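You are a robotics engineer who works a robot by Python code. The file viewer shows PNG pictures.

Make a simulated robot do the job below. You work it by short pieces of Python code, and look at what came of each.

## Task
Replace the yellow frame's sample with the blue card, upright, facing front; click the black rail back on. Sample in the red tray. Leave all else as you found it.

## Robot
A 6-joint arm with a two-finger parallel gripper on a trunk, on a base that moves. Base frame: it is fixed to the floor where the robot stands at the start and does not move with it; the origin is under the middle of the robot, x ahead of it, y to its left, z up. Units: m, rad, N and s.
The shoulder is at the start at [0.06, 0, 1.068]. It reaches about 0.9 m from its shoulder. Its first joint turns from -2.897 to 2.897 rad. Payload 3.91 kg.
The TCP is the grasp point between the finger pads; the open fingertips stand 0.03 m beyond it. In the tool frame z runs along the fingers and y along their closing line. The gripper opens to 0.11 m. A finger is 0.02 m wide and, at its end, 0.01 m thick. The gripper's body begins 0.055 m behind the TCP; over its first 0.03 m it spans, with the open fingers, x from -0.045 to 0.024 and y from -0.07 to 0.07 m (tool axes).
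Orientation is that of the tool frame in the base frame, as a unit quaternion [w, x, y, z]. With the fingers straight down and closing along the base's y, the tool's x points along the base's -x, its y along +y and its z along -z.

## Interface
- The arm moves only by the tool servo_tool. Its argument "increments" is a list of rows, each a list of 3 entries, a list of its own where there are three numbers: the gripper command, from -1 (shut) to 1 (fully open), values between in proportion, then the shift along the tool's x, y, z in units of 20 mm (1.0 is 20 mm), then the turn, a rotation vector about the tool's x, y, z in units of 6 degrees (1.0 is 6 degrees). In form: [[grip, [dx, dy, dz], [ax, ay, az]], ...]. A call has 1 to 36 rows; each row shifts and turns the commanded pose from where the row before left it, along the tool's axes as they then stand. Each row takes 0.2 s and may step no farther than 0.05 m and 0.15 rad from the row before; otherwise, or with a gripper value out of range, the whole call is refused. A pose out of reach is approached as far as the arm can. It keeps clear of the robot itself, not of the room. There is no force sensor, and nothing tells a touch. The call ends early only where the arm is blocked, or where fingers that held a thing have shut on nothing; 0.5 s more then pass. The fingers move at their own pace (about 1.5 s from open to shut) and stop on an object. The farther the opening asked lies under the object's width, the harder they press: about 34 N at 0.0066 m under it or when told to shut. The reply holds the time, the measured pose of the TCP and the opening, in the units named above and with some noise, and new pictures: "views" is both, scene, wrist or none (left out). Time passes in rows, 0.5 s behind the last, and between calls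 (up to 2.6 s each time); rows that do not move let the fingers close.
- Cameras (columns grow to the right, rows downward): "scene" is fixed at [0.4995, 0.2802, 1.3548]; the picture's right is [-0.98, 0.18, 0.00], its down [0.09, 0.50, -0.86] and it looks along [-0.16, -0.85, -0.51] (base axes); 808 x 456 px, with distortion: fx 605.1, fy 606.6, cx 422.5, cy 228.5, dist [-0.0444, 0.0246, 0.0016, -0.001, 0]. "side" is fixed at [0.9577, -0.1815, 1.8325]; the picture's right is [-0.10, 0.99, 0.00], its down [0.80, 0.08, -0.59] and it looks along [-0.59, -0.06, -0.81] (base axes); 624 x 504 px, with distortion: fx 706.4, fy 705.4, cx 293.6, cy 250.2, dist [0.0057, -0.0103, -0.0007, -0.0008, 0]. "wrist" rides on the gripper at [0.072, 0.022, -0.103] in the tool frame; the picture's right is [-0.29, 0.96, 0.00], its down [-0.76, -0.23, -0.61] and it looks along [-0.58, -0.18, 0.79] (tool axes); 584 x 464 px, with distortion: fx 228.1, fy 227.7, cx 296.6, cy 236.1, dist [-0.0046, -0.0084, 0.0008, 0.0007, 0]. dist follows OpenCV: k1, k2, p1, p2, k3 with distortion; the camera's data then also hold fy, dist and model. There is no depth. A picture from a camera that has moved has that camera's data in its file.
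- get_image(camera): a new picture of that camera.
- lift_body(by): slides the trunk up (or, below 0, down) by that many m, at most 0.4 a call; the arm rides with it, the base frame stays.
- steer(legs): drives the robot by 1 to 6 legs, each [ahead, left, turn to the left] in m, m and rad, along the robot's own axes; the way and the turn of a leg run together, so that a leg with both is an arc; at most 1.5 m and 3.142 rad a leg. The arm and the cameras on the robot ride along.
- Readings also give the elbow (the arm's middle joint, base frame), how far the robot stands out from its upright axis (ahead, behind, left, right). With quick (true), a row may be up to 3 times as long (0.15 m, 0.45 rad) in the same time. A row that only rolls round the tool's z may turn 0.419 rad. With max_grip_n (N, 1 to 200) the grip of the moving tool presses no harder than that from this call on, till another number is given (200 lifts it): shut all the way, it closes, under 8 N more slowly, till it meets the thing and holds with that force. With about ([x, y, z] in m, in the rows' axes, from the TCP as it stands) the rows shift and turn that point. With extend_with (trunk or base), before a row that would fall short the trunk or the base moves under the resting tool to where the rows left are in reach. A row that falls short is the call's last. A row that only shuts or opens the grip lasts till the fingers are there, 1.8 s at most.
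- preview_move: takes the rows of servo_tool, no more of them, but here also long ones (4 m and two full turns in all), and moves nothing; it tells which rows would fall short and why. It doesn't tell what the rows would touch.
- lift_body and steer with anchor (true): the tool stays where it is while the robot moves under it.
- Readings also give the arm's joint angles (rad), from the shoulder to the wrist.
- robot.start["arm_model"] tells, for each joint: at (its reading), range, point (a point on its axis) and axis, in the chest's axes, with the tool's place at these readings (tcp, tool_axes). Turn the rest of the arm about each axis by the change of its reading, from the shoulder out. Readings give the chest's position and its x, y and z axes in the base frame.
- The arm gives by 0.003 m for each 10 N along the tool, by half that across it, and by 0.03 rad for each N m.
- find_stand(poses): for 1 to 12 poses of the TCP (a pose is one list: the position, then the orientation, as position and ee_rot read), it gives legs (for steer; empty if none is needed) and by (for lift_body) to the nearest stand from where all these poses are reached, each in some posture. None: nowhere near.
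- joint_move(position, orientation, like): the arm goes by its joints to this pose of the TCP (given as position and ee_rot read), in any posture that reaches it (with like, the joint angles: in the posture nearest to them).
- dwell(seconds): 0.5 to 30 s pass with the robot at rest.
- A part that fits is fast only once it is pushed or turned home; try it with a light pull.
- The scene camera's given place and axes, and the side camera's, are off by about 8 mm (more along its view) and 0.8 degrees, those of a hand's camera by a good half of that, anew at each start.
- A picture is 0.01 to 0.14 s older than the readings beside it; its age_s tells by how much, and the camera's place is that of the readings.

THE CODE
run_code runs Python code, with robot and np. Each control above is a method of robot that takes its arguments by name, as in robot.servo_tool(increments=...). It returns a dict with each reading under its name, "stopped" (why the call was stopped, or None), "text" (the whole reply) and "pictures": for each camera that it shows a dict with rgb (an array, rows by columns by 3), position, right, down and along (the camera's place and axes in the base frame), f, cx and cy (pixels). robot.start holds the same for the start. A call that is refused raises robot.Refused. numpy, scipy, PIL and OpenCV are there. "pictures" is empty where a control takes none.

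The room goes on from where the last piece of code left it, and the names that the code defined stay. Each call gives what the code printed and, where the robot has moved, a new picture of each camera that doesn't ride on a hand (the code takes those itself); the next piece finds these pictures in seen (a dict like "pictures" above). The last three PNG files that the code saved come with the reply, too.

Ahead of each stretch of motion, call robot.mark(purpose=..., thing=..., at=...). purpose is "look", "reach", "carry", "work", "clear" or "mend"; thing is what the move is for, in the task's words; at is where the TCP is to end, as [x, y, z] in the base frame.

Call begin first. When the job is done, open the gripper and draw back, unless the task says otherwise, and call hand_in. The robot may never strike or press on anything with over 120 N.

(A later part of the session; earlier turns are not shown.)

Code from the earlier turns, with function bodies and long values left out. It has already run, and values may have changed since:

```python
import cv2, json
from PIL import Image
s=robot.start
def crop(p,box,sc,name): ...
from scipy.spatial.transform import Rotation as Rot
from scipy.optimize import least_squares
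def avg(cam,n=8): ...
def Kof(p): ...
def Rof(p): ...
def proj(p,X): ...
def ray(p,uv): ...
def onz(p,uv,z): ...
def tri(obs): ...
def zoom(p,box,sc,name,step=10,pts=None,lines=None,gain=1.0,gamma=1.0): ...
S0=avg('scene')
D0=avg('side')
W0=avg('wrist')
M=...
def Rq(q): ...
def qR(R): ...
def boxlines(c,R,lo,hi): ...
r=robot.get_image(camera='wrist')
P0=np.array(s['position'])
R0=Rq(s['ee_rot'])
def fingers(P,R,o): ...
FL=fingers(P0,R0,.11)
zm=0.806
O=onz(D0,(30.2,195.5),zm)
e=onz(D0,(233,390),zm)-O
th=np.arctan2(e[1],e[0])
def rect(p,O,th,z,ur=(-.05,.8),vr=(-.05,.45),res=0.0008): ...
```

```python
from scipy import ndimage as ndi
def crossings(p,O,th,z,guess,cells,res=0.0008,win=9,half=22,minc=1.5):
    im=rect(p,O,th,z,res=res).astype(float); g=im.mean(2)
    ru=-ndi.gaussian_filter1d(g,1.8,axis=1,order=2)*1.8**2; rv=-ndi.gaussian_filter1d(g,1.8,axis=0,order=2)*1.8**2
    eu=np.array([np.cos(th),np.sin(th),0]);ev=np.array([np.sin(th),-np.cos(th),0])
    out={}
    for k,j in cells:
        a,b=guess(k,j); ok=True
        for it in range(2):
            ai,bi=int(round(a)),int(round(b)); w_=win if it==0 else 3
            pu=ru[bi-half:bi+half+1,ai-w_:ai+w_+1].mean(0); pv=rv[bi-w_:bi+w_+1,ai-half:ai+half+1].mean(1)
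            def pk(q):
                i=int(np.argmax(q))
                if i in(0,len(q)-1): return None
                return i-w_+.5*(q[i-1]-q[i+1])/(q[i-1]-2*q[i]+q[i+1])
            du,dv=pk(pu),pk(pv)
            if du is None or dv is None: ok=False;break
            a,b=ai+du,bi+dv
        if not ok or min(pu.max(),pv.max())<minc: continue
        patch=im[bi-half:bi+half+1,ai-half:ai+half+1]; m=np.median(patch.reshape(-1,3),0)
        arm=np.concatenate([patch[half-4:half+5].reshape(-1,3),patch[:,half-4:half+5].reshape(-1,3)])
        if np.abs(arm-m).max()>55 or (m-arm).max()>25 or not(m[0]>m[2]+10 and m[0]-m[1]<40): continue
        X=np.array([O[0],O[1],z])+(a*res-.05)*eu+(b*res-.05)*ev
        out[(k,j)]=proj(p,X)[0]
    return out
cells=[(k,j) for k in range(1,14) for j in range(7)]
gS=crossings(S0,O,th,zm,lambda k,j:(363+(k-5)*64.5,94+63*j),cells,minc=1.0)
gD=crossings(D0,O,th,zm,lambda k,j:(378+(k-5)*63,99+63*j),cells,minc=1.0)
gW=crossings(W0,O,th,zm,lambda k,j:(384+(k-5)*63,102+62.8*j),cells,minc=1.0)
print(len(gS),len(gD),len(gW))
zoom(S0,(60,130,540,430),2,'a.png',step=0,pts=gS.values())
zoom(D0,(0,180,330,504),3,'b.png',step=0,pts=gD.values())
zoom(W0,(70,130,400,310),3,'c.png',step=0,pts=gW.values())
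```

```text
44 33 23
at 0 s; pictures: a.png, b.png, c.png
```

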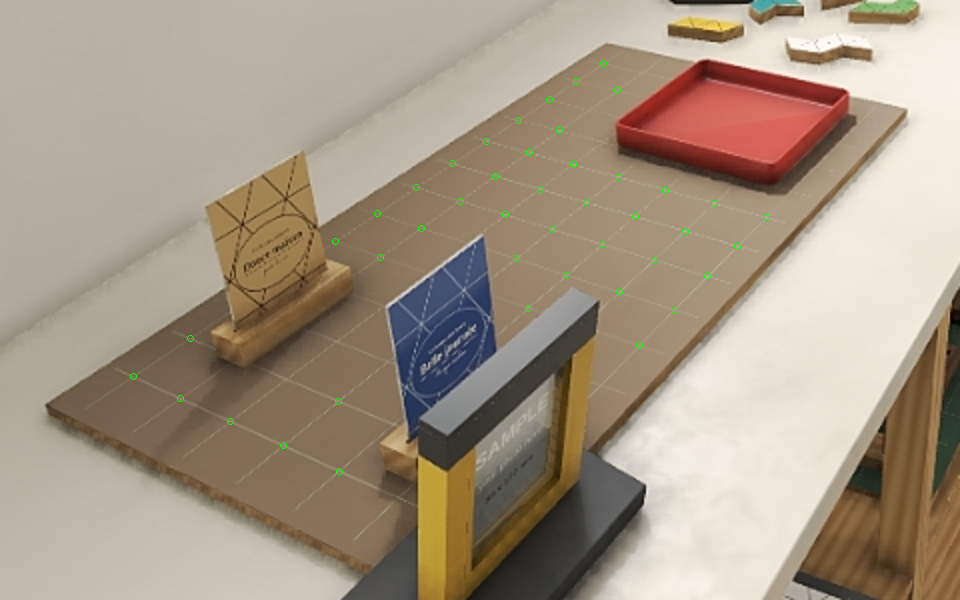

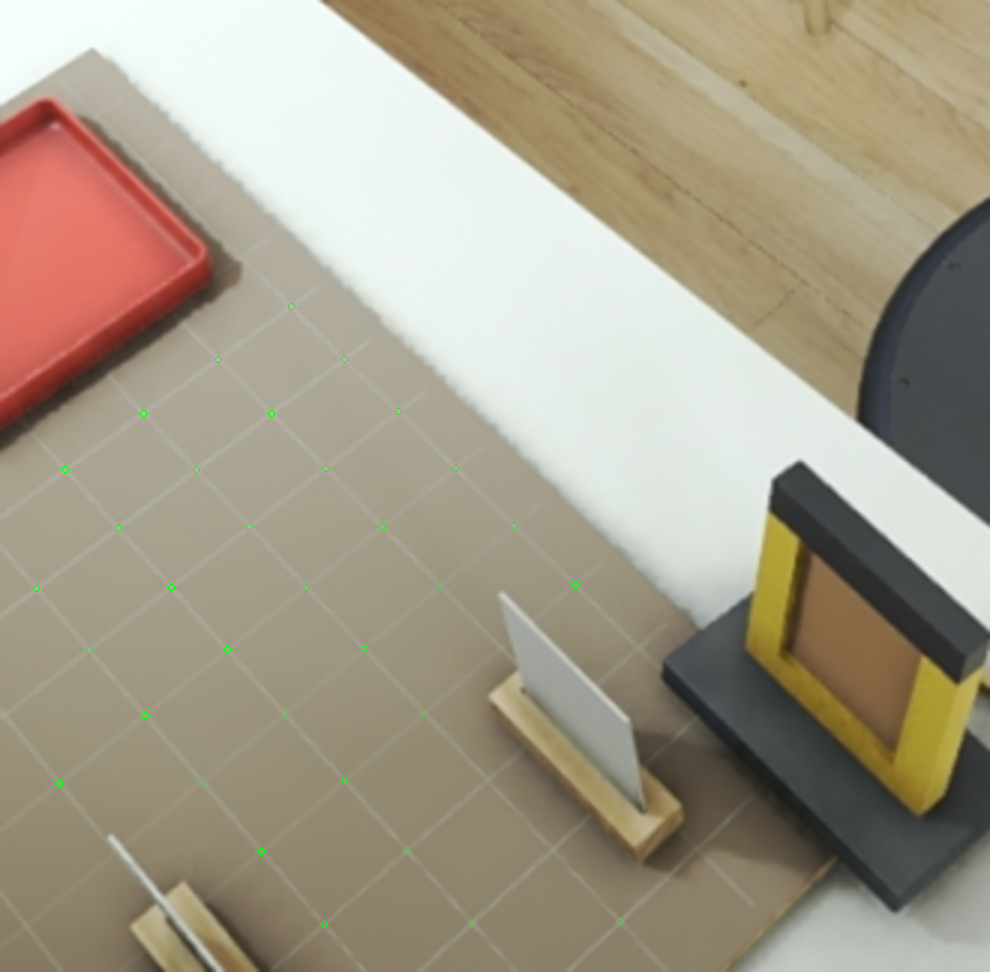

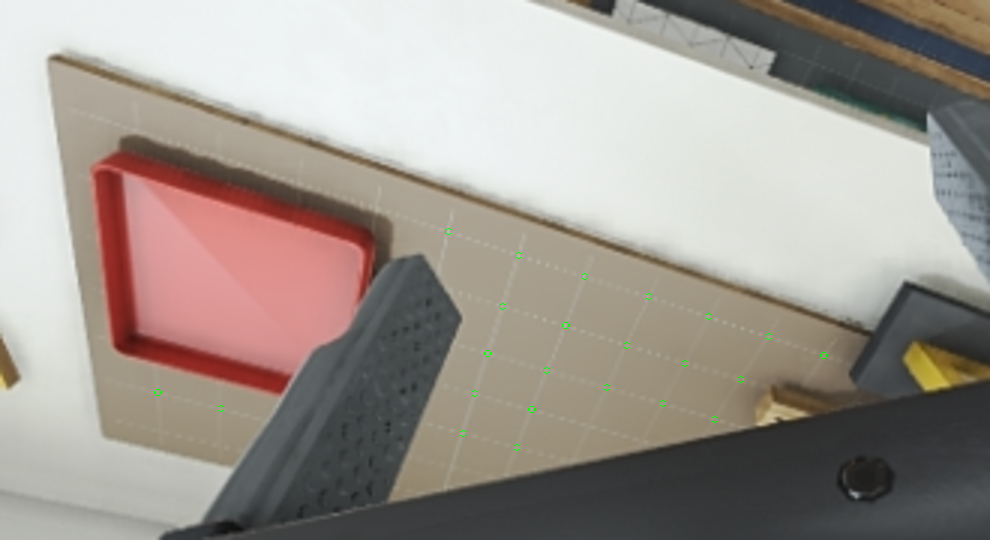

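```python
def corr(p,c):
    q=dict(p); R=Rof(p); q['position']=p['position']+R.T@c[:3]
    R2=Rot.from_rotvec(c[3:]).as_matrix().T@R; q['right'],q['down'],q['along']=R2; return q
tipL=P0+R0@[0,-.06,.03]; tipR=P0+R0@[0,.06,.03]
KN=[('scene',S0,tipL,proj(S0,tipL)[0]+(7.5,-6.5),.7),('scene',S0,tipR,proj(S0,tipR)[0]+(8.8,-7.2),.7),
('side',D0,tipL,proj(D0,tipL)[0]+(-4.2,-2.5),.7),('side',D0,tipR,proj(D0,tipR)[0]+(-3,-2.8),.7)]
for t,uv in (((.01,-.055,.03),(210.2,214)),((-.01,-.055,.03),(223.5,235.7)),((.01,.055,.03),(378.3,167)),((-.01,.055,.03),(381,196))):
    KN.append(('wrist',W0,P0+R0@t,np.array(uv),1.0))
GR=[('scene',S0,gS),('side',D0,gD),('wrist',W0,gW)]
PT={k:[('scene',S0,a),('side',D0,b)] for k,(a,b) in M.items()}
cams=['scene','side','wrist']
def matX(m,u,v,h=0):
    return np.array([m[0],m[1],m[2]+h])+u*np.array([np.cos(m[3]),np.sin(m[3]),0])+v*np.array([np.sin(m[3]),-np.cos(m[3]),0])
def BA(verbose=True):
    global C,MAT,PTS,COV
    names=list(PT)
    x0=np.concatenate([np.zeros(18),[O[0],O[1],zm,th,1.0]]+[tri([(p,uv) for c,p,uv in PT[k]])[0] for k in names])
    def res(x):
        C={c:x[6*i:6*i+6] for i,c in enumerate(cams)}; m=x[18:23]; r=[]
        for c in cams:
            sc=.55 if c=='wrist' else 1
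            r+=list(C[c][:3]/(np.array([.005,.005,.008])*sc))+list(C[c][3:]/(np.radians(.55)*sc))
        r.append((m[4]-1)/.003)
        for c,p,X,uv,sg in KN: r+=list((proj(corr(p,C[c]),X)[0]-uv)/sg)
        for c,p,g in GR:
            X=[matX(m,m[4]*.05*k,m[4]*(.03+.05*j)) for k,j in g]
            r+=list(((proj(corr(p,C[c]),X)-np.array(list(g.values())))/(.5 if c=='wrist' else .3)).ravel())
        for i,k in enumerate(names):
            for c,p,uv in PT[k]: r+=list((proj(corr(p,C[c]),x[23+3*i:26+3*i])[0]-uv)/.5)
        return np.array(r)
    o=least_squares(res,x0,loss='soft_l1',x_scale=.001); x=o.x
    C={c:x[6*i:6*i+6] for i,c in enumerate(cams)}; MAT=x[18:23]; PTS={k:x[23+3*i:26+3*i] for i,k in enumerate(names)}
    COV=np.sqrt(np.diag(np.linalg.inv(o.jac.T@o.jac)))
    if verbose:
        for c in cams: print(c,C[c][:3]*1000,np.degrees(C[c][3:]))
        print('mat',MAT,np.degrees(MAT[3]),'sd',COV[18:23],'rms',np.sqrt(np.mean(o.fun**2)))
        print('known res',np.round(o.fun[19:19+2*len(KN)],1))
        for i,k in enumerate(names): print(k,PTS[k],'mat',tomat(PTS[k]),'sd',COV[23+3*i:26+3*i])
def tomat(X):
    m=MAT; d=np.array(X)-m[:3]; return np.array([d[0]*np.cos(m[3])+d[1]*np.sin(m[3]),d[0]*np.sin(m[3])-d[1]*np.cos(m[3]),d[2]])
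BA()
```

```text
scene [-1.6025  1.9096  8.8259] [-0.2334 -0.5658  0.5935]
side [ 0.0097 -1.2568  4.0245] [-0.2431  0.1907  0.2092]
wrist [ 2.2485 -1.402   0.8247] [-0.1945  0.0473 -0.0499]
mat [ 0.138  -0.7583  0.8096  0.8879  0.9999] 50.87479446982937 sd [0.0014 0.0015 0.0012 0.0031 0.0027] rms 0.39413821694636636
known res [ 0.1 -0.7  0.2 -0.2  1.   0.2 -0.   0.3 -0.  -0.8  0.8  0.1 -0.3 -0.
 -0.5  0.4]
rail_far_front [ 0.4782 -0.2652  0.9687] mat [ 0.5973 -0.0473  0.1591] sd [0.0012 0.0013 0.0012]
rail_far_back [ 0.4916 -0.2762  0.9717] mat [ 0.5972 -0.0299  0.1621] sd [0.0012 0.0013 0.0012]
rail_near_front [ 0.5573 -0.1707  0.9689] mat [ 0.7205 -0.0456  0.1593] sd [0.0014 0.0014 0.0011]
rail_near_back [ 0.5701 -0.1817  0.9719] mat [ 0.72   -0.0287  0.1623] sd [0.0014 0.0015 0.0011]
rail_near_back_low [ 0.5739 -0.1837  0.9482] mat [ 0.7208 -0.0244  0.1386] sd [0.0014 0.0015 0.0012]
card_far [ 0.5434 -0.3971  0.9367] mat [0.536  0.0866 0.1272] sd [0.0012 0.0014 0.0013]
card_near [ 0.5995 -0.3282  0.9365] mat [0.6249 0.0866 0.1269] sd [0.0013 0.0015 0.0012]
mat_far_front [ 0.138  -0.7592  0.8075] mat [-0.0007  0.0006 -0.0021] sd [0.0019 0.0022 0.002 ]
foot_near_back_top [ 0.6323 -0.2036  0.8358] mat [0.7423 0.0334 0.0262] sd [0.0015 0.0016 0.0014]
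foot_near_back_bot [ 0.6355 -0.2053  0.8186] mat [0.743 0.037 0.009] sd [0.0015 0.0016 0.0015]
post_near_back [ 0.5919 -0.1979  0.8304] mat [ 0.7212 -0.0015  0.0209] sd [0.0014 0.0016 0.0015]
post_near_front [ 0.5784 -0.187   0.8267] mat [ 0.7211 -0.0189  0.0172] sd [0.0015 0.0016 0.0016]
holder_near_back [ 0.6199 -0.3316  0.8323] mat [0.6351 0.1045 0.0227] sd [0.0014 0.0016 0.0015]
at 0 s; pictures: none, as the robot has not moved
```

```python
from scipy.spatial.transform import Slerp
from scipy.interpolate import PchipInterpolator, CubicSpline
Z=np.array([0,0,1.])
def axes():
    t=MAT[3]; return np.array([np.cos(t),np.sin(t),0]),np.array([np.sin(t),-np.cos(t),0])
def Rtool(al,dyaw=0):
    eu,ev=axes(); up=np.cos(al)*Z-np.sin(al)*ev; nf=-np.cos(al)*ev-np.sin(al)*Z
    return Rot.from_rotvec(Z*dyaw).as_matrix()@np.column_stack([-eu,nf,-up])
G=lambda o: float(np.clip(2*o/.11-1,-1,1))
CMD={'P':P0.copy(),'R':R0.copy(),'g':1.0}
def plan(wps,v=0.04,w=0.12,blend=0.03,ramp=2,start=None,gspan=None):
    """wps: list of (P,R,g[,speed]); corners are rounded; returns poses one per row"""
    st=start or CMD
    Ps=[st['P']]+[np.array(x[0],float) for x in wps]; Rs=[st['R']]+[x[1] for x in wps]; gs=[st['g']]+[x[2] for x in wps]
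    T=[0]
    for i,x in enumerate(wps):
        vv=x[3] if len(x)>3 else v
        T.append(T[-1]+max(np.linalg.norm(Ps[i+1]-Ps[i])/vv,Rot.from_matrix(Rs[i].T@Rs[i+1]).magnitude()/w,0.3))
    T=np.array(T); n=int(np.ceil(T[-1]+ramp-1e-6)); T=T*(n-ramp)/T[-1]
    sl=Slerp(T,Rot.from_matrix(np.array(Rs))); Ps=np.array(Ps); out=[]
    for k in range(1,n+1):
        ts=np.clip(k-np.linspace(0,ramp,21),0,T[-1])
        out.append((np.array([np.interp(ts,T,Ps[:,i]).mean() for i in range(3)]),sl(ts).mean().as_matrix(),float(np.interp(ts,T,gs).mean())))
    return out
def rows_of(poses,start=None):
    st=start or CMD; P,R=st['P'],st['R']; rows=[]
    for P2,R2,g in poses:
        rows.append([float(np.clip(g,-1,1)),[float(a) for a in R.T@(P2-P)/.02],[float(a) for a in Rot.from_matrix(R.T@R2).as_rotvec()/np.radians(6)]]); P,R=P2,R2
    return rows
LOG=[]
def run(poses,**kw):
    global last
    r=robot.servo_tool(increments=rows_of(poses),**kw); last=r
    CMD['P'],CMD['R'],CMD['g']=poses[-1][0].copy(),poses[-1][1].copy(),poses[-1][2]
    Pm=np.array(r['position']);Rm=Rq(r['ee_rot']); LOG.append(r)
    print('rows',len(poses),'t',r['time_s'],'stopped',r['stopped'],'pos',Pm,'err(tool,mm)',np.round(CMD['R'].T@(Pm-CMD['P'])*1000,1),'roterr deg',np.round(np.degrees(Rot.from_matrix(CMD['R'].T@Rm).as_rotvec()),2),'open',r['opening'],'q',r['joint angles'])
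    return r
al=np.radians(10.9); RF=Rtool(al); up=-RF[:,2]
railtop=np.mean([PTS[k] for k in ('rail_far_front','rail_far_back','rail_near_front','rail_near_back')],0); print(railtop)
pre=railtop+up*.07
ps=plan([(railtop+up*.135+np.array([-.04,-.03,0]),RF,G(.06)),(pre,RF,G(.05),.03)],ramp=3)
print(len(ps)); print(robot.preview_move(increments=rows_of(ps))['text'])
for p in ps: print(p[0],round(p[2],2))
```

```text
[ 0.5243 -0.2234  0.9703]
14
every row is in reach
[ 0.2101 -0.3773  1.1259] 0.98
[ 0.2263 -0.3684  1.1244] 0.92
[ 0.2528 -0.3539  1.122 ] 0.83
[ 0.2852 -0.336   1.1191] 0.72
[ 0.3176 -0.3182  1.1162] 0.6
[ 0.35   -0.3004  1.1132] 0.49
[ 0.3824 -0.2825  1.1103] 0.38
[ 0.4148 -0.2647  1.1074] 0.26
[ 0.4445 -0.2486  1.1013] 0.16
[ 0.4692 -0.2359  1.0893] 0.07
[ 0.489  -0.2264  1.0713] 0.0
[ 0.5026 -0.2202  1.0538] -0.05
[ 0.511  -0.2165  1.043 ] -0.08
[ 0.514  -0.2151  1.0391] -0.09
at 0 s; pictures: scene, side
```

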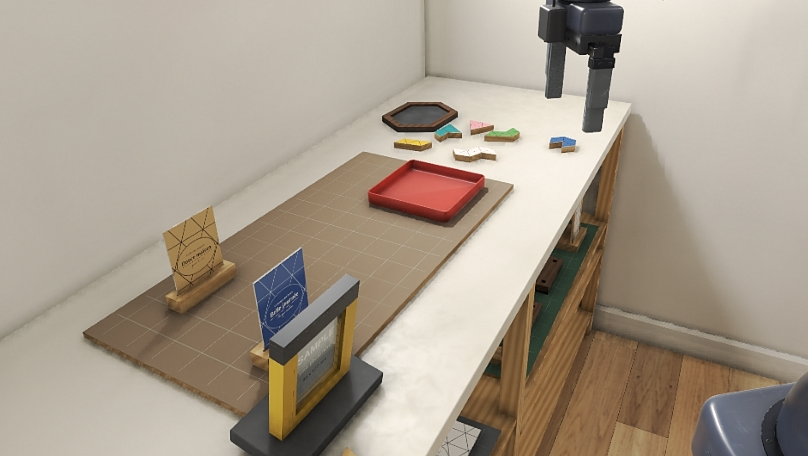

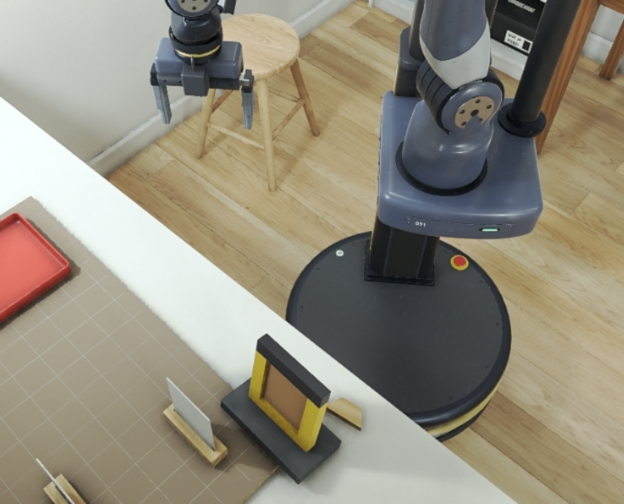

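```python
robot.mark(purpose='reach',thing='black rail',at=[float(a) for a in railtop+up*.01])
r=run(ps)
def snap(n=6): return avg('scene',n),avg('side',n),avg('wrist',n)
S1,D1,W1=snap(); P1=np.array(r['position']);R1=Rq(r['ee_rot']); o1=r['opening']
print(r['text'])
FL=fingers(P1,R1,o1)+boxlines(railtop,RF,(-.062,-.009,0),(.062,.009,.024))
zoom(corr(S1,C['scene']),(255,190,385,375),6,'a.png',gamma=0.7,lines=FL)
zoom(corr(D1,C['side']),(230,280,350,420),7,'b.png',gamma=0.7,lines=FL)
zoom(corr(W1,C['wrist']),(0,0,584,400),2,'c.png',gamma=0.8,step=50,lines=FL)
```

```text
rows 14 t 4.0 stopped None pos [ 0.5141 -0.2123  1.0387] err(tool,mm) [-2.2  1.7  0. ] roterr deg [-0.17  0.13 -0.16] open 0.049 q [0.419, 0.548, 0.0, 1.405, -0.061, 1.009, -1.281]
time_s: 4.0
position: [0.5141, -0.2123, 1.0387]
ee_rot: [0.039, -0.429, 0.899, -0.085]
opening: 0.049
joint angles: [0.419, 0.548, 0.0, 1.405, -0.061, 1.009, -1.281]
elbow: [0.2074, -0.0671, 1.3948]
joints allow a turn about the tool's z of: [4.189, -1.745]
trunk travel left (down, up): [-0.508, 0.082]
robot x, y, heading: [0.0023, 0.0029, -0.0]
stands out: [0.565, 0.296, 0.296, 0.296]
chest position: [0.0008, 0.001, 1.0678]
chest axes: [[1.0, 0.0, -0.0007], [0.0, 1.0, 0.0], [0.0007, 0.0, 1.0]]
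at 4 s; pictures: scene, side, a.png, b.png, c.png
```

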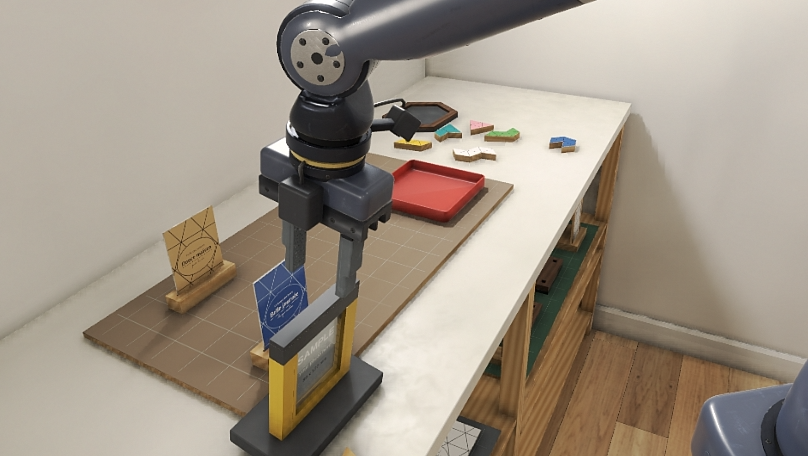

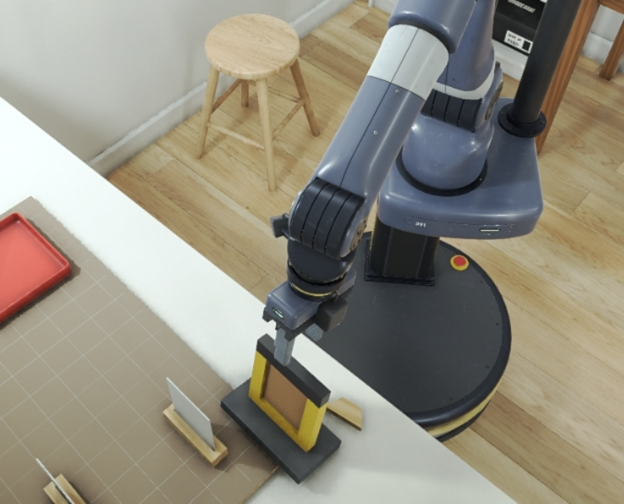

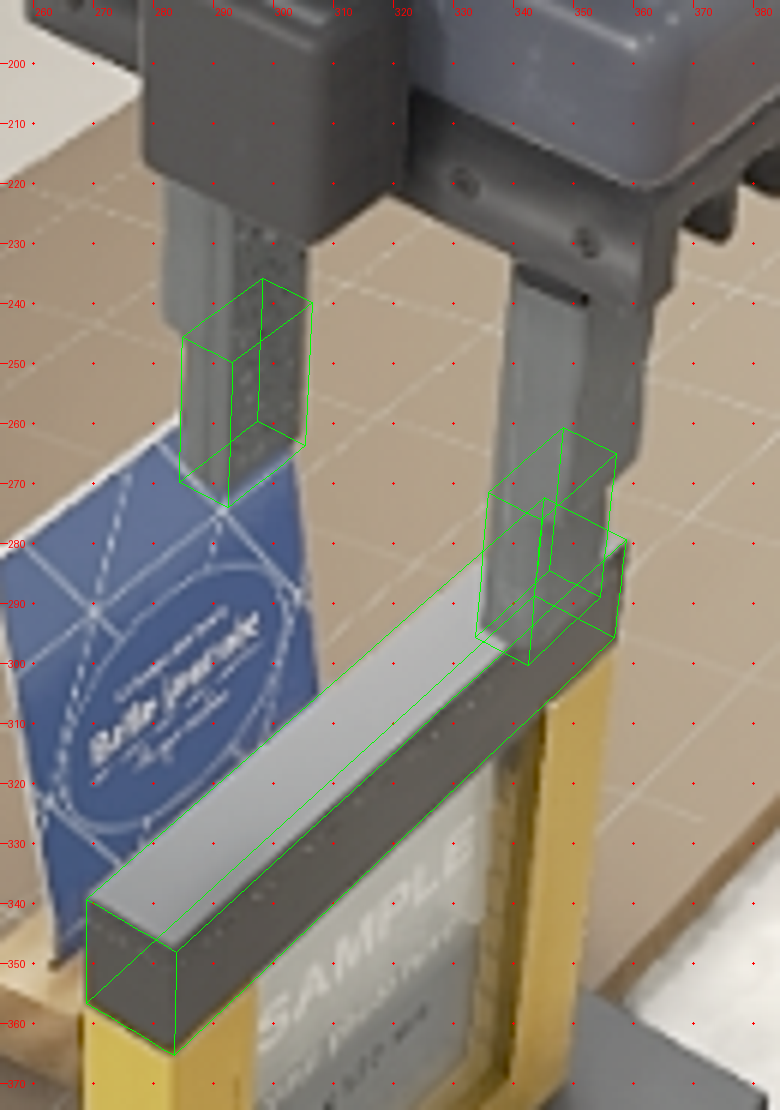

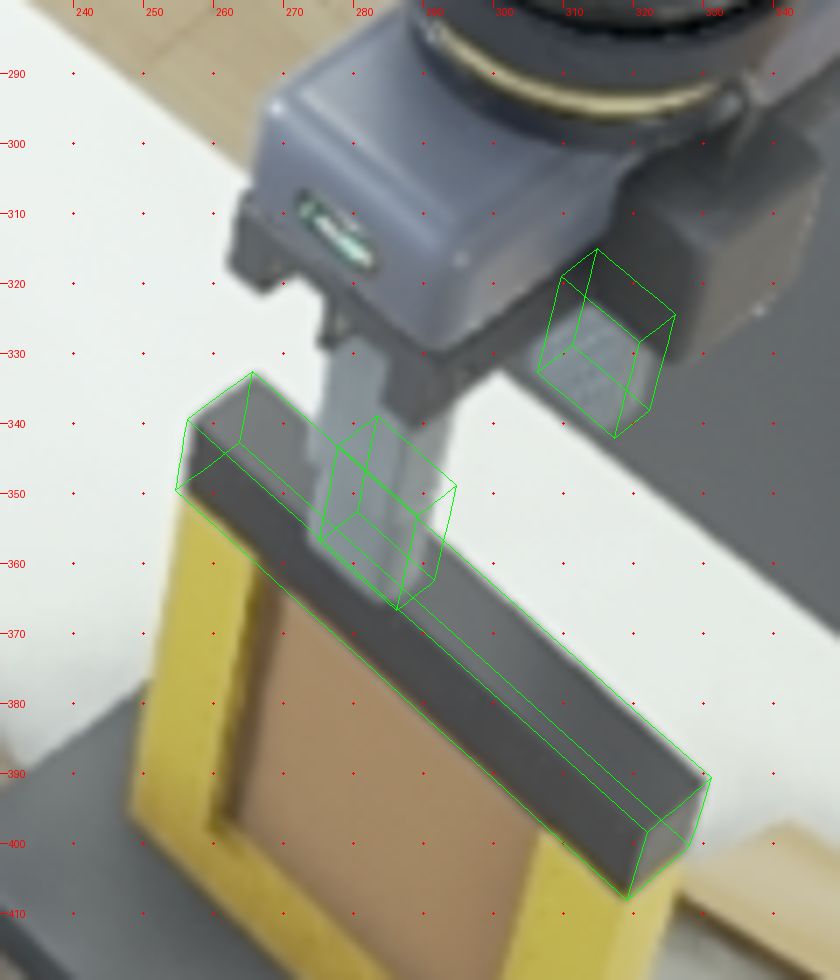

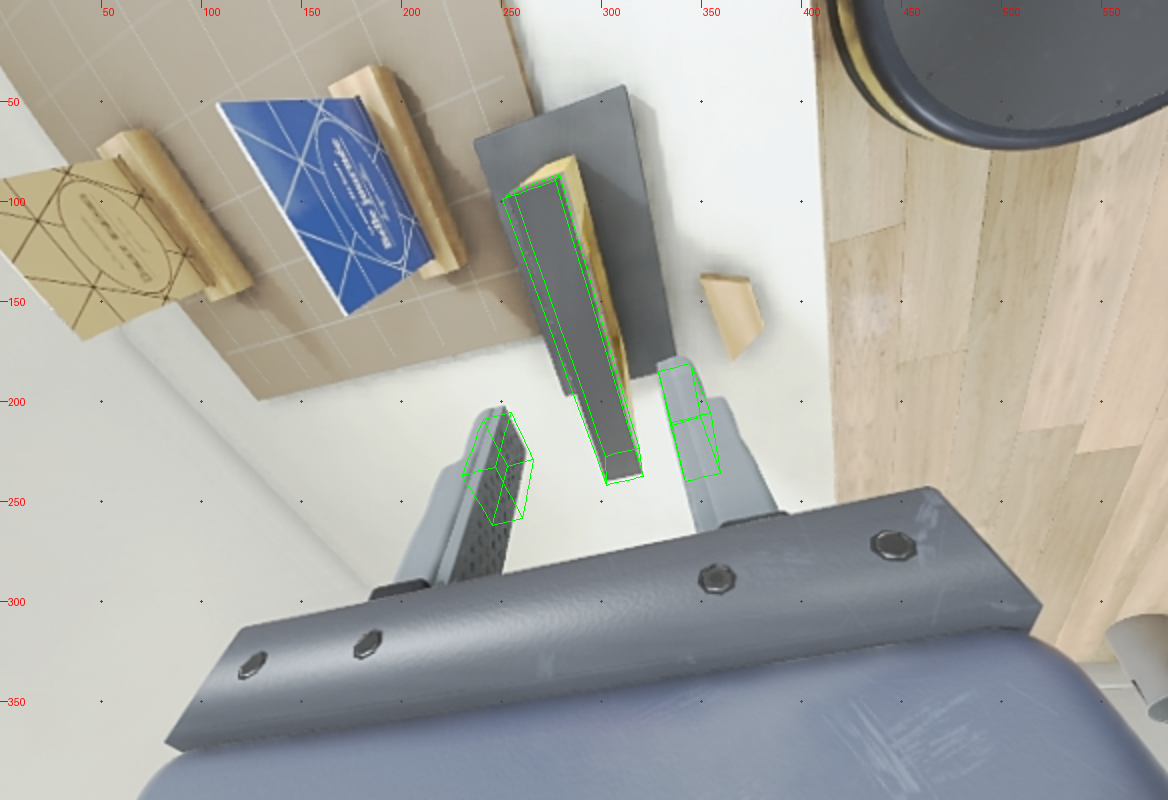

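```python
for i in range(4):
    p=robot.get_image(camera='wrist')['pictures']['wrist']; print(p['position'],p['right'],p['along'],p['age_s'])
for W,P,R in ((W0,P0,R0),(W1,P1,R1)):
    print(R.T@(W['position']-P)); print(Rof(W)@R)
am=s['arm_model']; print(np.array(s['chest position'])+np.array(s['chest axes']).T@am['tcp'])
def fk(q,r):
    T=np.eye(4)
    for i in range(7):
        if i==2: continue
        a=np.array(am['axis'][i]);a/=np.linalg.norm(a);p=np.array(am['point'][i]);Rr=Rot.from_rotvec(a*(q[i]-am['at'][i])).as_matrix()
        A=np.eye(4);A[:3,:3]=Rr;A[:3,3]=p-Rr@p;T=T@A
    Cx=np.array(r['chest axes']).T
    return np.array(r['chest position'])+Cx@(T[:3,:3]@am['tcp']+T[:3,3]),Cx@T[:3,:3]@np.array(am['tool_axes']).T
print(fk(last['joint angles'],last)[0],CMD['P'])
```

```text
[ 0.437  -0.2447  1.1349] [-0.5481  0.8168 -0.1799] [ 0.6143  0.2472 -0.7493] 0.047
[ 0.437  -0.2447  1.1349] [-0.5481  0.8168 -0.1799] [ 0.6143  0.2472 -0.7493] 0.047
[ 0.437  -0.2447  1.1349] [-0.5481  0.8168 -0.1799] [ 0.6143  0.2472 -0.7493] 0.047
[ 0.437  -0.2447  1.1349] [-0.5481  0.8168 -0.1799] [ 0.6143  0.2472 -0.7493] 0.047
[ 0.0708  0.0212 -0.1016]
[[-0.2885  0.9575 -0.0006]
 [-0.7603 -0.2295 -0.6076]
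 [-0.5819 -0.1748  0.7942]]
[ 0.074   0.021  -0.1017]
[[-0.2904  0.9569  0.001 ]
 [-0.7604 -0.2302 -0.6073]
 [-0.5808 -0.1771  0.7945]]
[ 0.2045 -0.3794  1.1264]
[ 0.5145 -0.2123  1.0394] [ 0.514  -0.2151  1.0391]
at 4 s; pictures: none, as the robot has not moved
```

```python
for i in range(2):
    r=robot.dwell(seconds=0.5); p=robot.get_image(camera='wrist')['pictures']['wrist']
    R=Rq(r['ee_rot'])
    print(r['time_s'],r['position'],r['ee_rot'],r['opening'],r['joint angles'],r['chest position'],fk(r['joint angles'],r)[0],p['position'],R.T@(p['position']-r['position']))
```

```text
4.5 [0.514, -0.2123, 1.0387] [0.039, -0.429, 0.899, -0.085] 0.049 [0.419, 0.548, 0.0, 1.405, -0.061, 1.009, -1.281] [0.0008, 0.001, 1.0678] [ 0.5145 -0.2123  1.0394] [ 0.437  -0.2447  1.1349] [ 0.0739  0.0209 -0.1017]
5.0 [0.5141, -0.2123, 1.0387] [0.039, -0.429, 0.899, -0.085] 0.049 [0.419, 0.548, 0.0, 1.405, -0.061, 1.009, -1.281] [0.0008, 0.001, 1.0678] [ 0.5145 -0.2123  1.0394] [ 0.437  -0.2447  1.1349] [ 0.074   0.021  -0.1017]
at 5 s; pictures: scene, side
```

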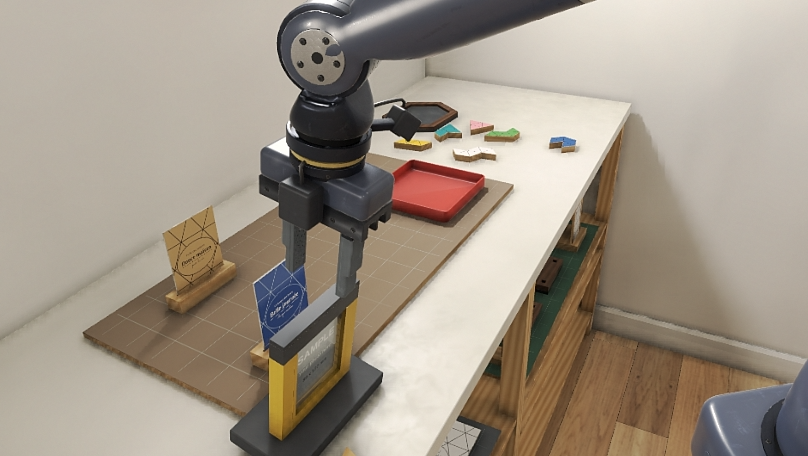

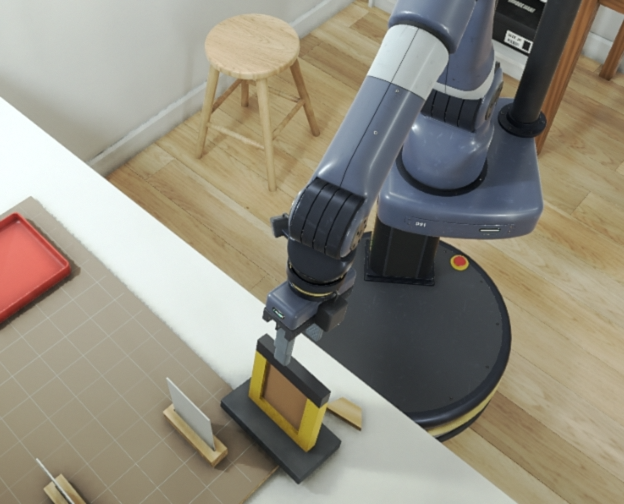

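```python
zoom(W1,(225,30,345,140),8,'a.png',gamma=0.8)
zoom(W1,(225,150,365,260),8,'b.png',gamma=0.8)
zoom(W1,(95,20,245,170),7,'c.png',gamma=1)
```

```text
at 5 s; pictures: a.png, b.png, c.png
```

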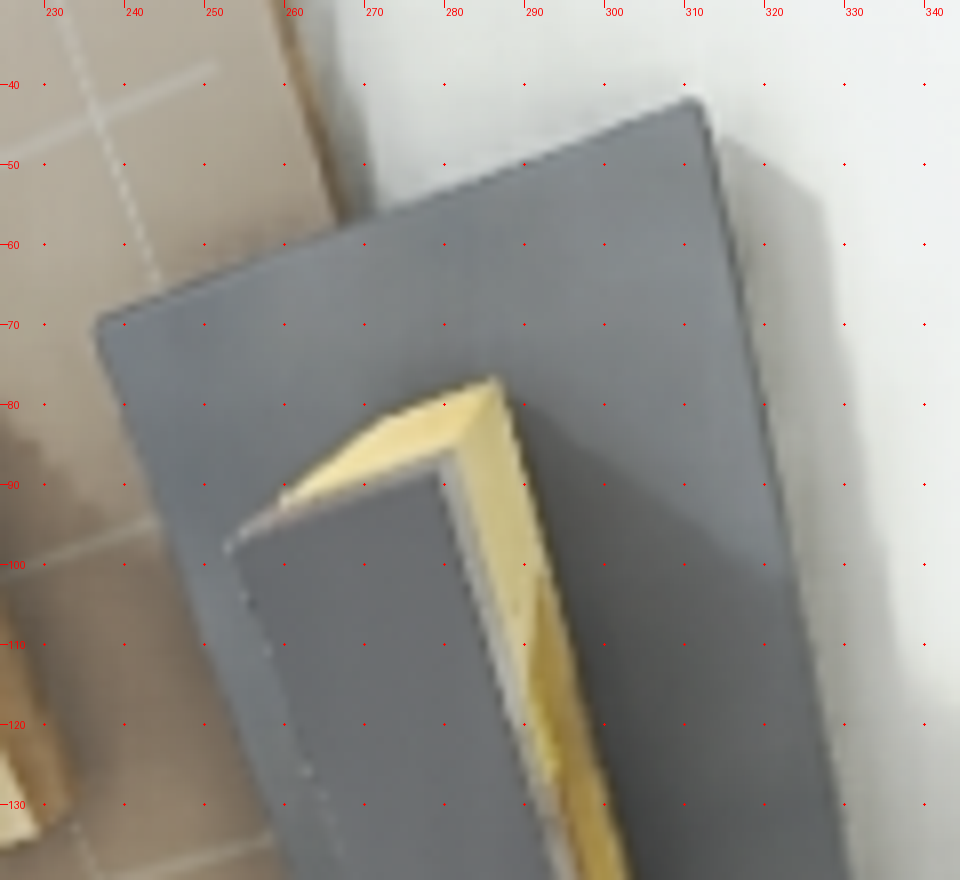

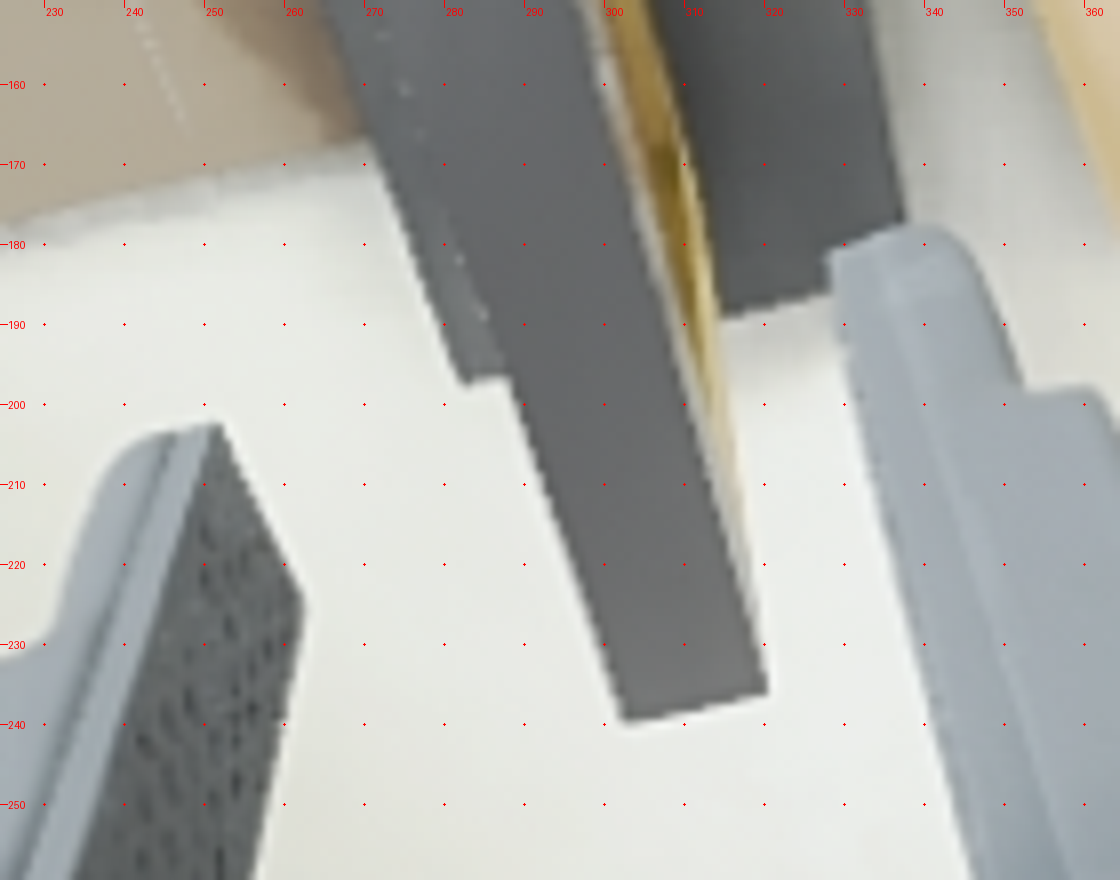

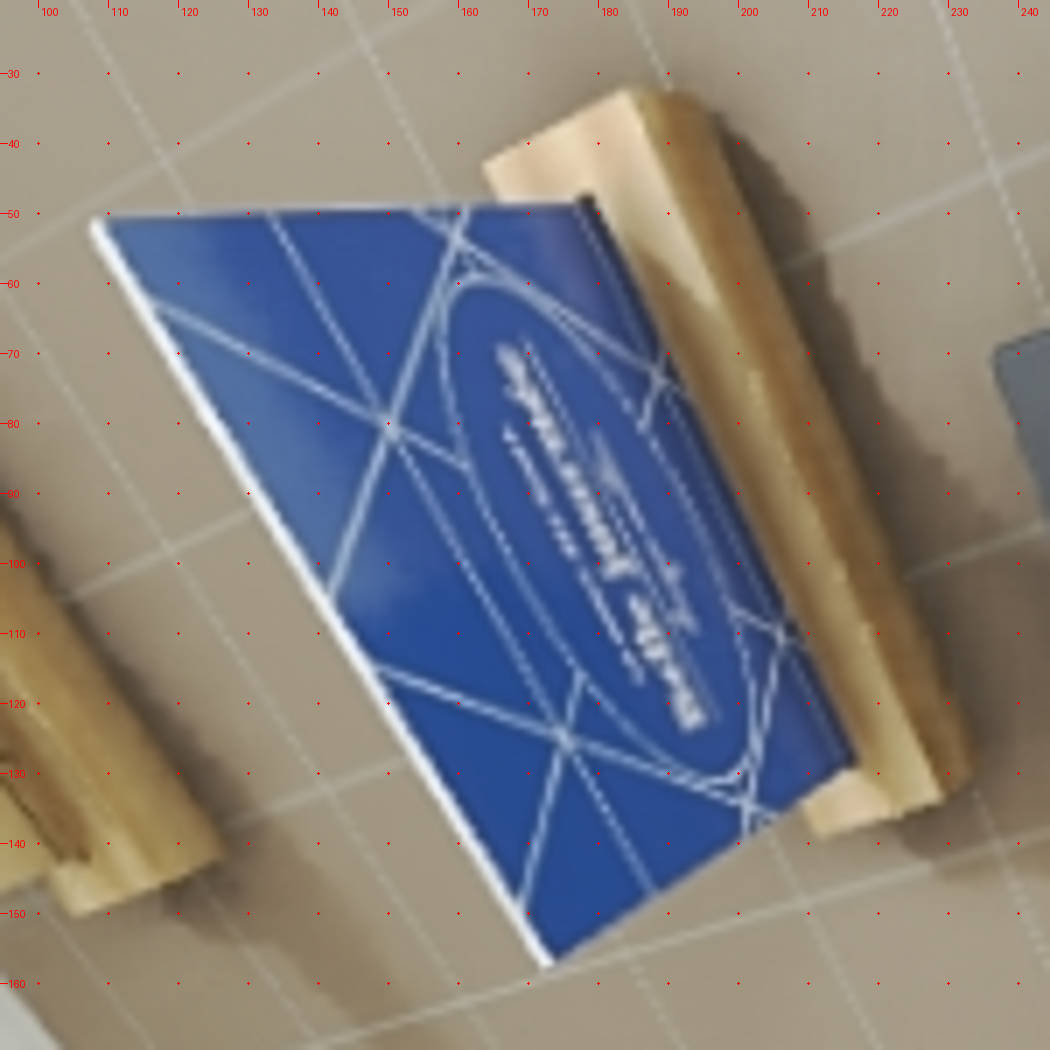

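```python
Rt0=np.array(s['chest axes']).T@np.array(am['tool_axes']).T; u_,_,v_=np.linalg.svd(Rt0); Rt0=u_@v_
RCT=Rof(W0)@Rt0; print(RCT); CT=np.array([.0718,.0218,-.103])
def toolof(W):
    R=Rof(W).T@RCT; return W['position']-R@CT,R
print(toolof(W0)[0],toolof(W1)[0],np.degrees(Rot.from_matrix(CMD['R'].T@toolof(W1)[1]).as_rotvec()))
Pa,Ra=toolof(W0);Pb,Rb=toolof(W1)
KN=[('scene',S0,Pa+Ra@[0,-.06,.03],proj(S0,tipL)[0]+(7.5,-6.5),.8),('scene',S0,Pa+Ra@[0,.06,.03],proj(S0,tipR)[0]+(8.8,-7.2),.8),
('side',D0,Pa+Ra@[0,-.06,.03],proj(D0,tipL)[0]+(-4.2,-2.5),.8),('side',D0,Pa+Ra@[0,.06,.03],proj(D0,tipR)[0]+(-3,-2.8),.8)]
for t,uv in (((.01,-.055,.03),(210.2,214)),((-.01,-.055,.03),(223.5,235.7)),((.01,.055,.03),(378.3,167)),((-.01,.055,.03),(381,196))):
    KN.append(('wrist',W0,Pa+Ra@t,np.array(uv),.7))
for t,uv in (((.01,-.0245,.03),(252,202.3)),((-.01,-.0245,.03),(262.6,224.3)),((.01,.0245,.03),(327.7,181.2))):
    KN.append(('wrist',W1,Pb+Rb@t,np.array(uv),.5))
KN+=[('scene',S1,Pb+Rb@[-.01,-.0245,.03],np.array((292.3,273.3)),.7),('scene',S1,Pb+Rb@[.01,-.0245,.03],np.array((304.3,263.5)),.9),('scene',S1,Pb+Rb@[-.01,.0245,.03],np.array((334.2,294.3)),.7),
('side',D1,Pb+Rb@[-.01,.0245,.03],np.array((316.7,341.8)),.7),('side',D1,Pb+Rb@[.01,.0245,.03],np.array((305.3,332)),.7)]
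def gridW(W,cam='wrist',minc=1.0):
    q=corr(W,C[cam]); cs=[]
    for k,j in cells:
        X=matX(MAT,.05*k,.03+.05*j); 
        if (X-q['position'])@q['along']<.05: continue
        uv=proj(q,X)[0]; d=(X-q['position']); 
        if d@q['along']/np.linalg.norm(d)<.5: continue
        if 12<uv[0]<W['rgb'].shape[1]-12 and 12<uv[1]<W['rgb'].shape[0]-12: cs.append((k,j))
    return crossings(q,MAT[:3],MAT[3],MAT[2],lambda k,j:((.05*k+.05)/.0008,(.08+.05*j)/.0008),cs,minc=minc,win=7,half=16)
gW1=gridW(W1); print(gW1.keys()); GR.append(('wrist',W1,gW1))
for k,uv in {'rail_far_front':(278.8,88.3),'rail_far_back':(252.3,98.2),'rail_near_front':(320.6,236),'rail_near_back':(302.2,240.3),'card_far':(108,50.7),'card_near':(172.8,157.8),'foot_near_back_top':(282.3,197.8)}.items(): PT[k].append(('wrist',W1,uv))
PT['post_far_front']=[('scene',S0,(349,369.5)),('wrist',W1,(286.6,76.6))]
PT['post_far_back']=[('side',D0,(247.6,396)),('wrist',W1,(271.5,82.2))]
PT['foot_far_front_top']=[('scene',S0,(382.5,372)),('wrist',W1,(312.3,42))]
PT['foot_far_back_top']=[('side',D0,(220.5,400)),('wrist',W1,(235.8,70.5))]
PT['cardx1']=[('scene',S0,(291.4,274.7)),('wrist',W1,(150.1,80.6))]
PT['cardx2']=[('scene',S0,(270.2,291.6)),('wrist',W1,(175.5,125.3))]
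PT['cardx3']=[('scene',S0,(262.7,323)),('wrist',W1,(201.4,134.6))]
PT['cardx4']=[('scene',S0,(304,288.5)),('wrist',W1,(160,54))]
PT['card_near_low']=[('scene',S0,(263.5,349.5)),('wrist',W1,(216,128.5)),('side',D0,(214.7,449.3))]
BA()
```

```text
[[-0.2904  0.9569 -0.0007]
 [-0.7598 -0.2311 -0.6077]
 [-0.5817 -0.1759  0.7942]]
[ 0.2052 -0.3811  1.125 ] [ 0.5136 -0.2148  1.0375] [-0.087   0.1913 -0.1564]
dict_keys([(9, 4), (9, 5), (9, 6), (10, 2), (10, 4), (11, 0), (11, 4), (12, 4), (13, 2), (13, 4), (13, 5), (13, 6)])
scene [-0.603   2.7633 10.9048] [-0.253  -0.6596  0.5445]
side [-0.473  -0.2526  6.5404] [-0.2413  0.172   0.1231]
wrist [ 2.0132 -1.0928  2.1105] [-0.0923  0.0692 -0.0726]
mat [ 0.1391 -0.7587  0.8081  0.8894  0.9987] 50.96022422039764 sd [0.001  0.001  0.0006 0.0015 0.0015] rms 0.49976771276195237
known res [-0.4 -0.8 -0.3 -0.3  1.   0.2  0.3  0.4  0.4 -1.   1.5  0.3 -1.   0.1
 -1.1  0.5  0.8 -1.3  2.6  3.1 -2.1 -0.2  0.6 -1.2  1.4 -1.4 -0.6 -0.2
 -1.3 -0.3 -0.6  0.3]
rail_far_front [ 0.478  -0.2655  0.9671] mat [ 0.5965 -0.0474  0.159 ] sd [0.0004 0.0004 0.0008]
rail_far_back [ 0.4919 -0.2766  0.9704] mat [ 0.5967 -0.0297  0.1623] sd [0.0004 0.0004 0.0007]
rail_near_front [ 0.5567 -0.1712  0.9671] mat [ 0.7193 -0.0457  0.1589] sd [0.0005 0.0005 0.0007]
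rail_near_back [ 0.5699 -0.1823  0.9705] mat [ 0.719  -0.0285  0.1623] sd [0.0005 0.0005 0.0006]
rail_near_back_low [ 0.5735 -0.1843  0.9466] mat [ 0.7197 -0.0244  0.1384] sd [0.0006 0.0007 0.0009]
card_far [ 0.5432 -0.3975  0.9345] mat [0.535  0.0863 0.1263] sd [0.0006 0.0007 0.0009]
card_near [ 0.5994 -0.3285  0.9349] mat [0.6241 0.0865 0.1268] sd [0.0006 0.0006 0.0007]
mat_far_front [ 0.1393 -0.7595  0.806 ] mat [-0.0005  0.0006 -0.0021] sd [0.0017 0.0019 0.0017]
foot_near_back_top [ 0.632  -0.2041  0.8341] mat [0.7412 0.0335 0.026 ] sd [0.0006 0.0006 0.0009]
foot_near_back_bot [ 0.6352 -0.2057  0.8171] mat [0.742  0.0369 0.009 ] sd [0.0006 0.0008 0.0011]
post_near_back [ 0.5916 -0.1984  0.8289] mat [ 0.7202 -0.0015  0.0208] sd [0.0006 0.0008 0.0011]
post_near_front [ 0.578  -0.1875  0.8253] mat [ 0.7201 -0.0189  0.0171] sd [0.0007 0.0009 0.0013]
holder_near_back [ 0.6197 -0.3319  0.8308] mat [0.6342 0.1044 0.0226] sd [0.0007 0.0009 0.0011]
post_far_front [ 0.4987 -0.2832  0.8237] mat [ 0.5958 -0.0202  0.0156] sd [0.0006 0.0007 0.0012]
post_far_back [ 0.5129 -0.2945  0.8273] mat [ 0.596  -0.0021  0.0192] sd [0.0006 0.0006 0.0016]
foot_far_front_top [ 0.4582 -0.2778  0.8174] mat [ 0.5745 -0.0551  0.0092] sd [0.0005 0.0006 0.0012]
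foot_far_back_top [ 0.5256 -0.3335  0.8328] mat [0.5737 0.0324 0.0247] sd [0.0006 0.0006 0.0015]
cardx1 [ 0.5584 -0.3781  0.9072] mat [0.5597 0.0859 0.099 ] sd [0.0007 0.0009 0.0011]
cardx2 [ 0.5836 -0.3463  0.9075] mat [0.6003 0.0855 0.0994] sd [0.0007 0.0008 0.001 ]
cardx3 [ 0.5971 -0.3318  0.8723] mat [0.62   0.0868 0.0642] sd [0.0007 0.0008 0.0011]
cardx4 [ 0.5463 -0.394   0.8725] mat [0.5398 0.0866 0.0643] sd [0.0007 0.001  0.0013]
card_near_low [ 0.6017 -0.3305  0.8316] mat [0.6239 0.0895 0.0234] sd [0.0007 0.0008 0.0011]
at 5 s; pictures: none, as the robot has not moved
```

```python
al=np.radians(10.7); RF=Rtool(al,np.radians(-.5)); up=-RF[:,2]
railtop=np.mean([PTS[k] for k in ('rail_far_front','rail_far_back','rail_near_front','rail_near_back')],0); print(railtop, Rb.T@(railtop-Pb))
CMD['P'],CMD['R']=Pb.copy(),Rb.copy()
grasp_rail=railtop+up*.011
ps=plan([(railtop+up*.04,RF,G(.045)),(grasp_rail,RF,G(.034))],v=.016,ramp=2)
r=run(ps)
def state(n=4):
    W=avg('wrist',n);P,R=toolof(W)
    print('cam-derived',P,'err mm',np.round(CMD['R'].T@(P-CMD['P'])*1000,2),'deg',np.round(np.degrees(Rot.from_matrix(CMD['R'].T@R).as_rotvec()),2)); return W,P,R
W2,P2,R2=state(6); S2=avg('scene',6);D2=avg('side',6); o2=r['opening']
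FL=fingers(P2,R2,o2)+boxlines(railtop,RF,(-.0615,-.009,0),(.0615,.009,.024))
zoom(corr(S2,C['scene']),(255,240,385,375),7,'a.png',gamma=0.7,lines=FL)
zoom(corr(W2,C['wrist']),(200,60,400,320),4,'c.png',gamma=0.8,step=20,lines=FL)
```

```text
[ 0.5241 -0.2239  0.9688] [ 0.0001 -0.0007  0.0702]
rows 6 t 6.6 stopped None pos [ 0.5241 -0.2221  0.9787] err(tool,mm) [-1.4 -0.7  1. ] roterr deg [ 0.18 -0.21 -0.08] open 0.0355 q [0.428, 0.656, 0.0, 1.435, -0.058, 0.867, -1.276]
cam-derived [ 0.5226 -0.2211  0.98  ] err mm [-1.19  0.79 -0.54] deg [ 0.18 -0.17 -0.06]
at 7 s; pictures: scene, side, a.png, c.png
```

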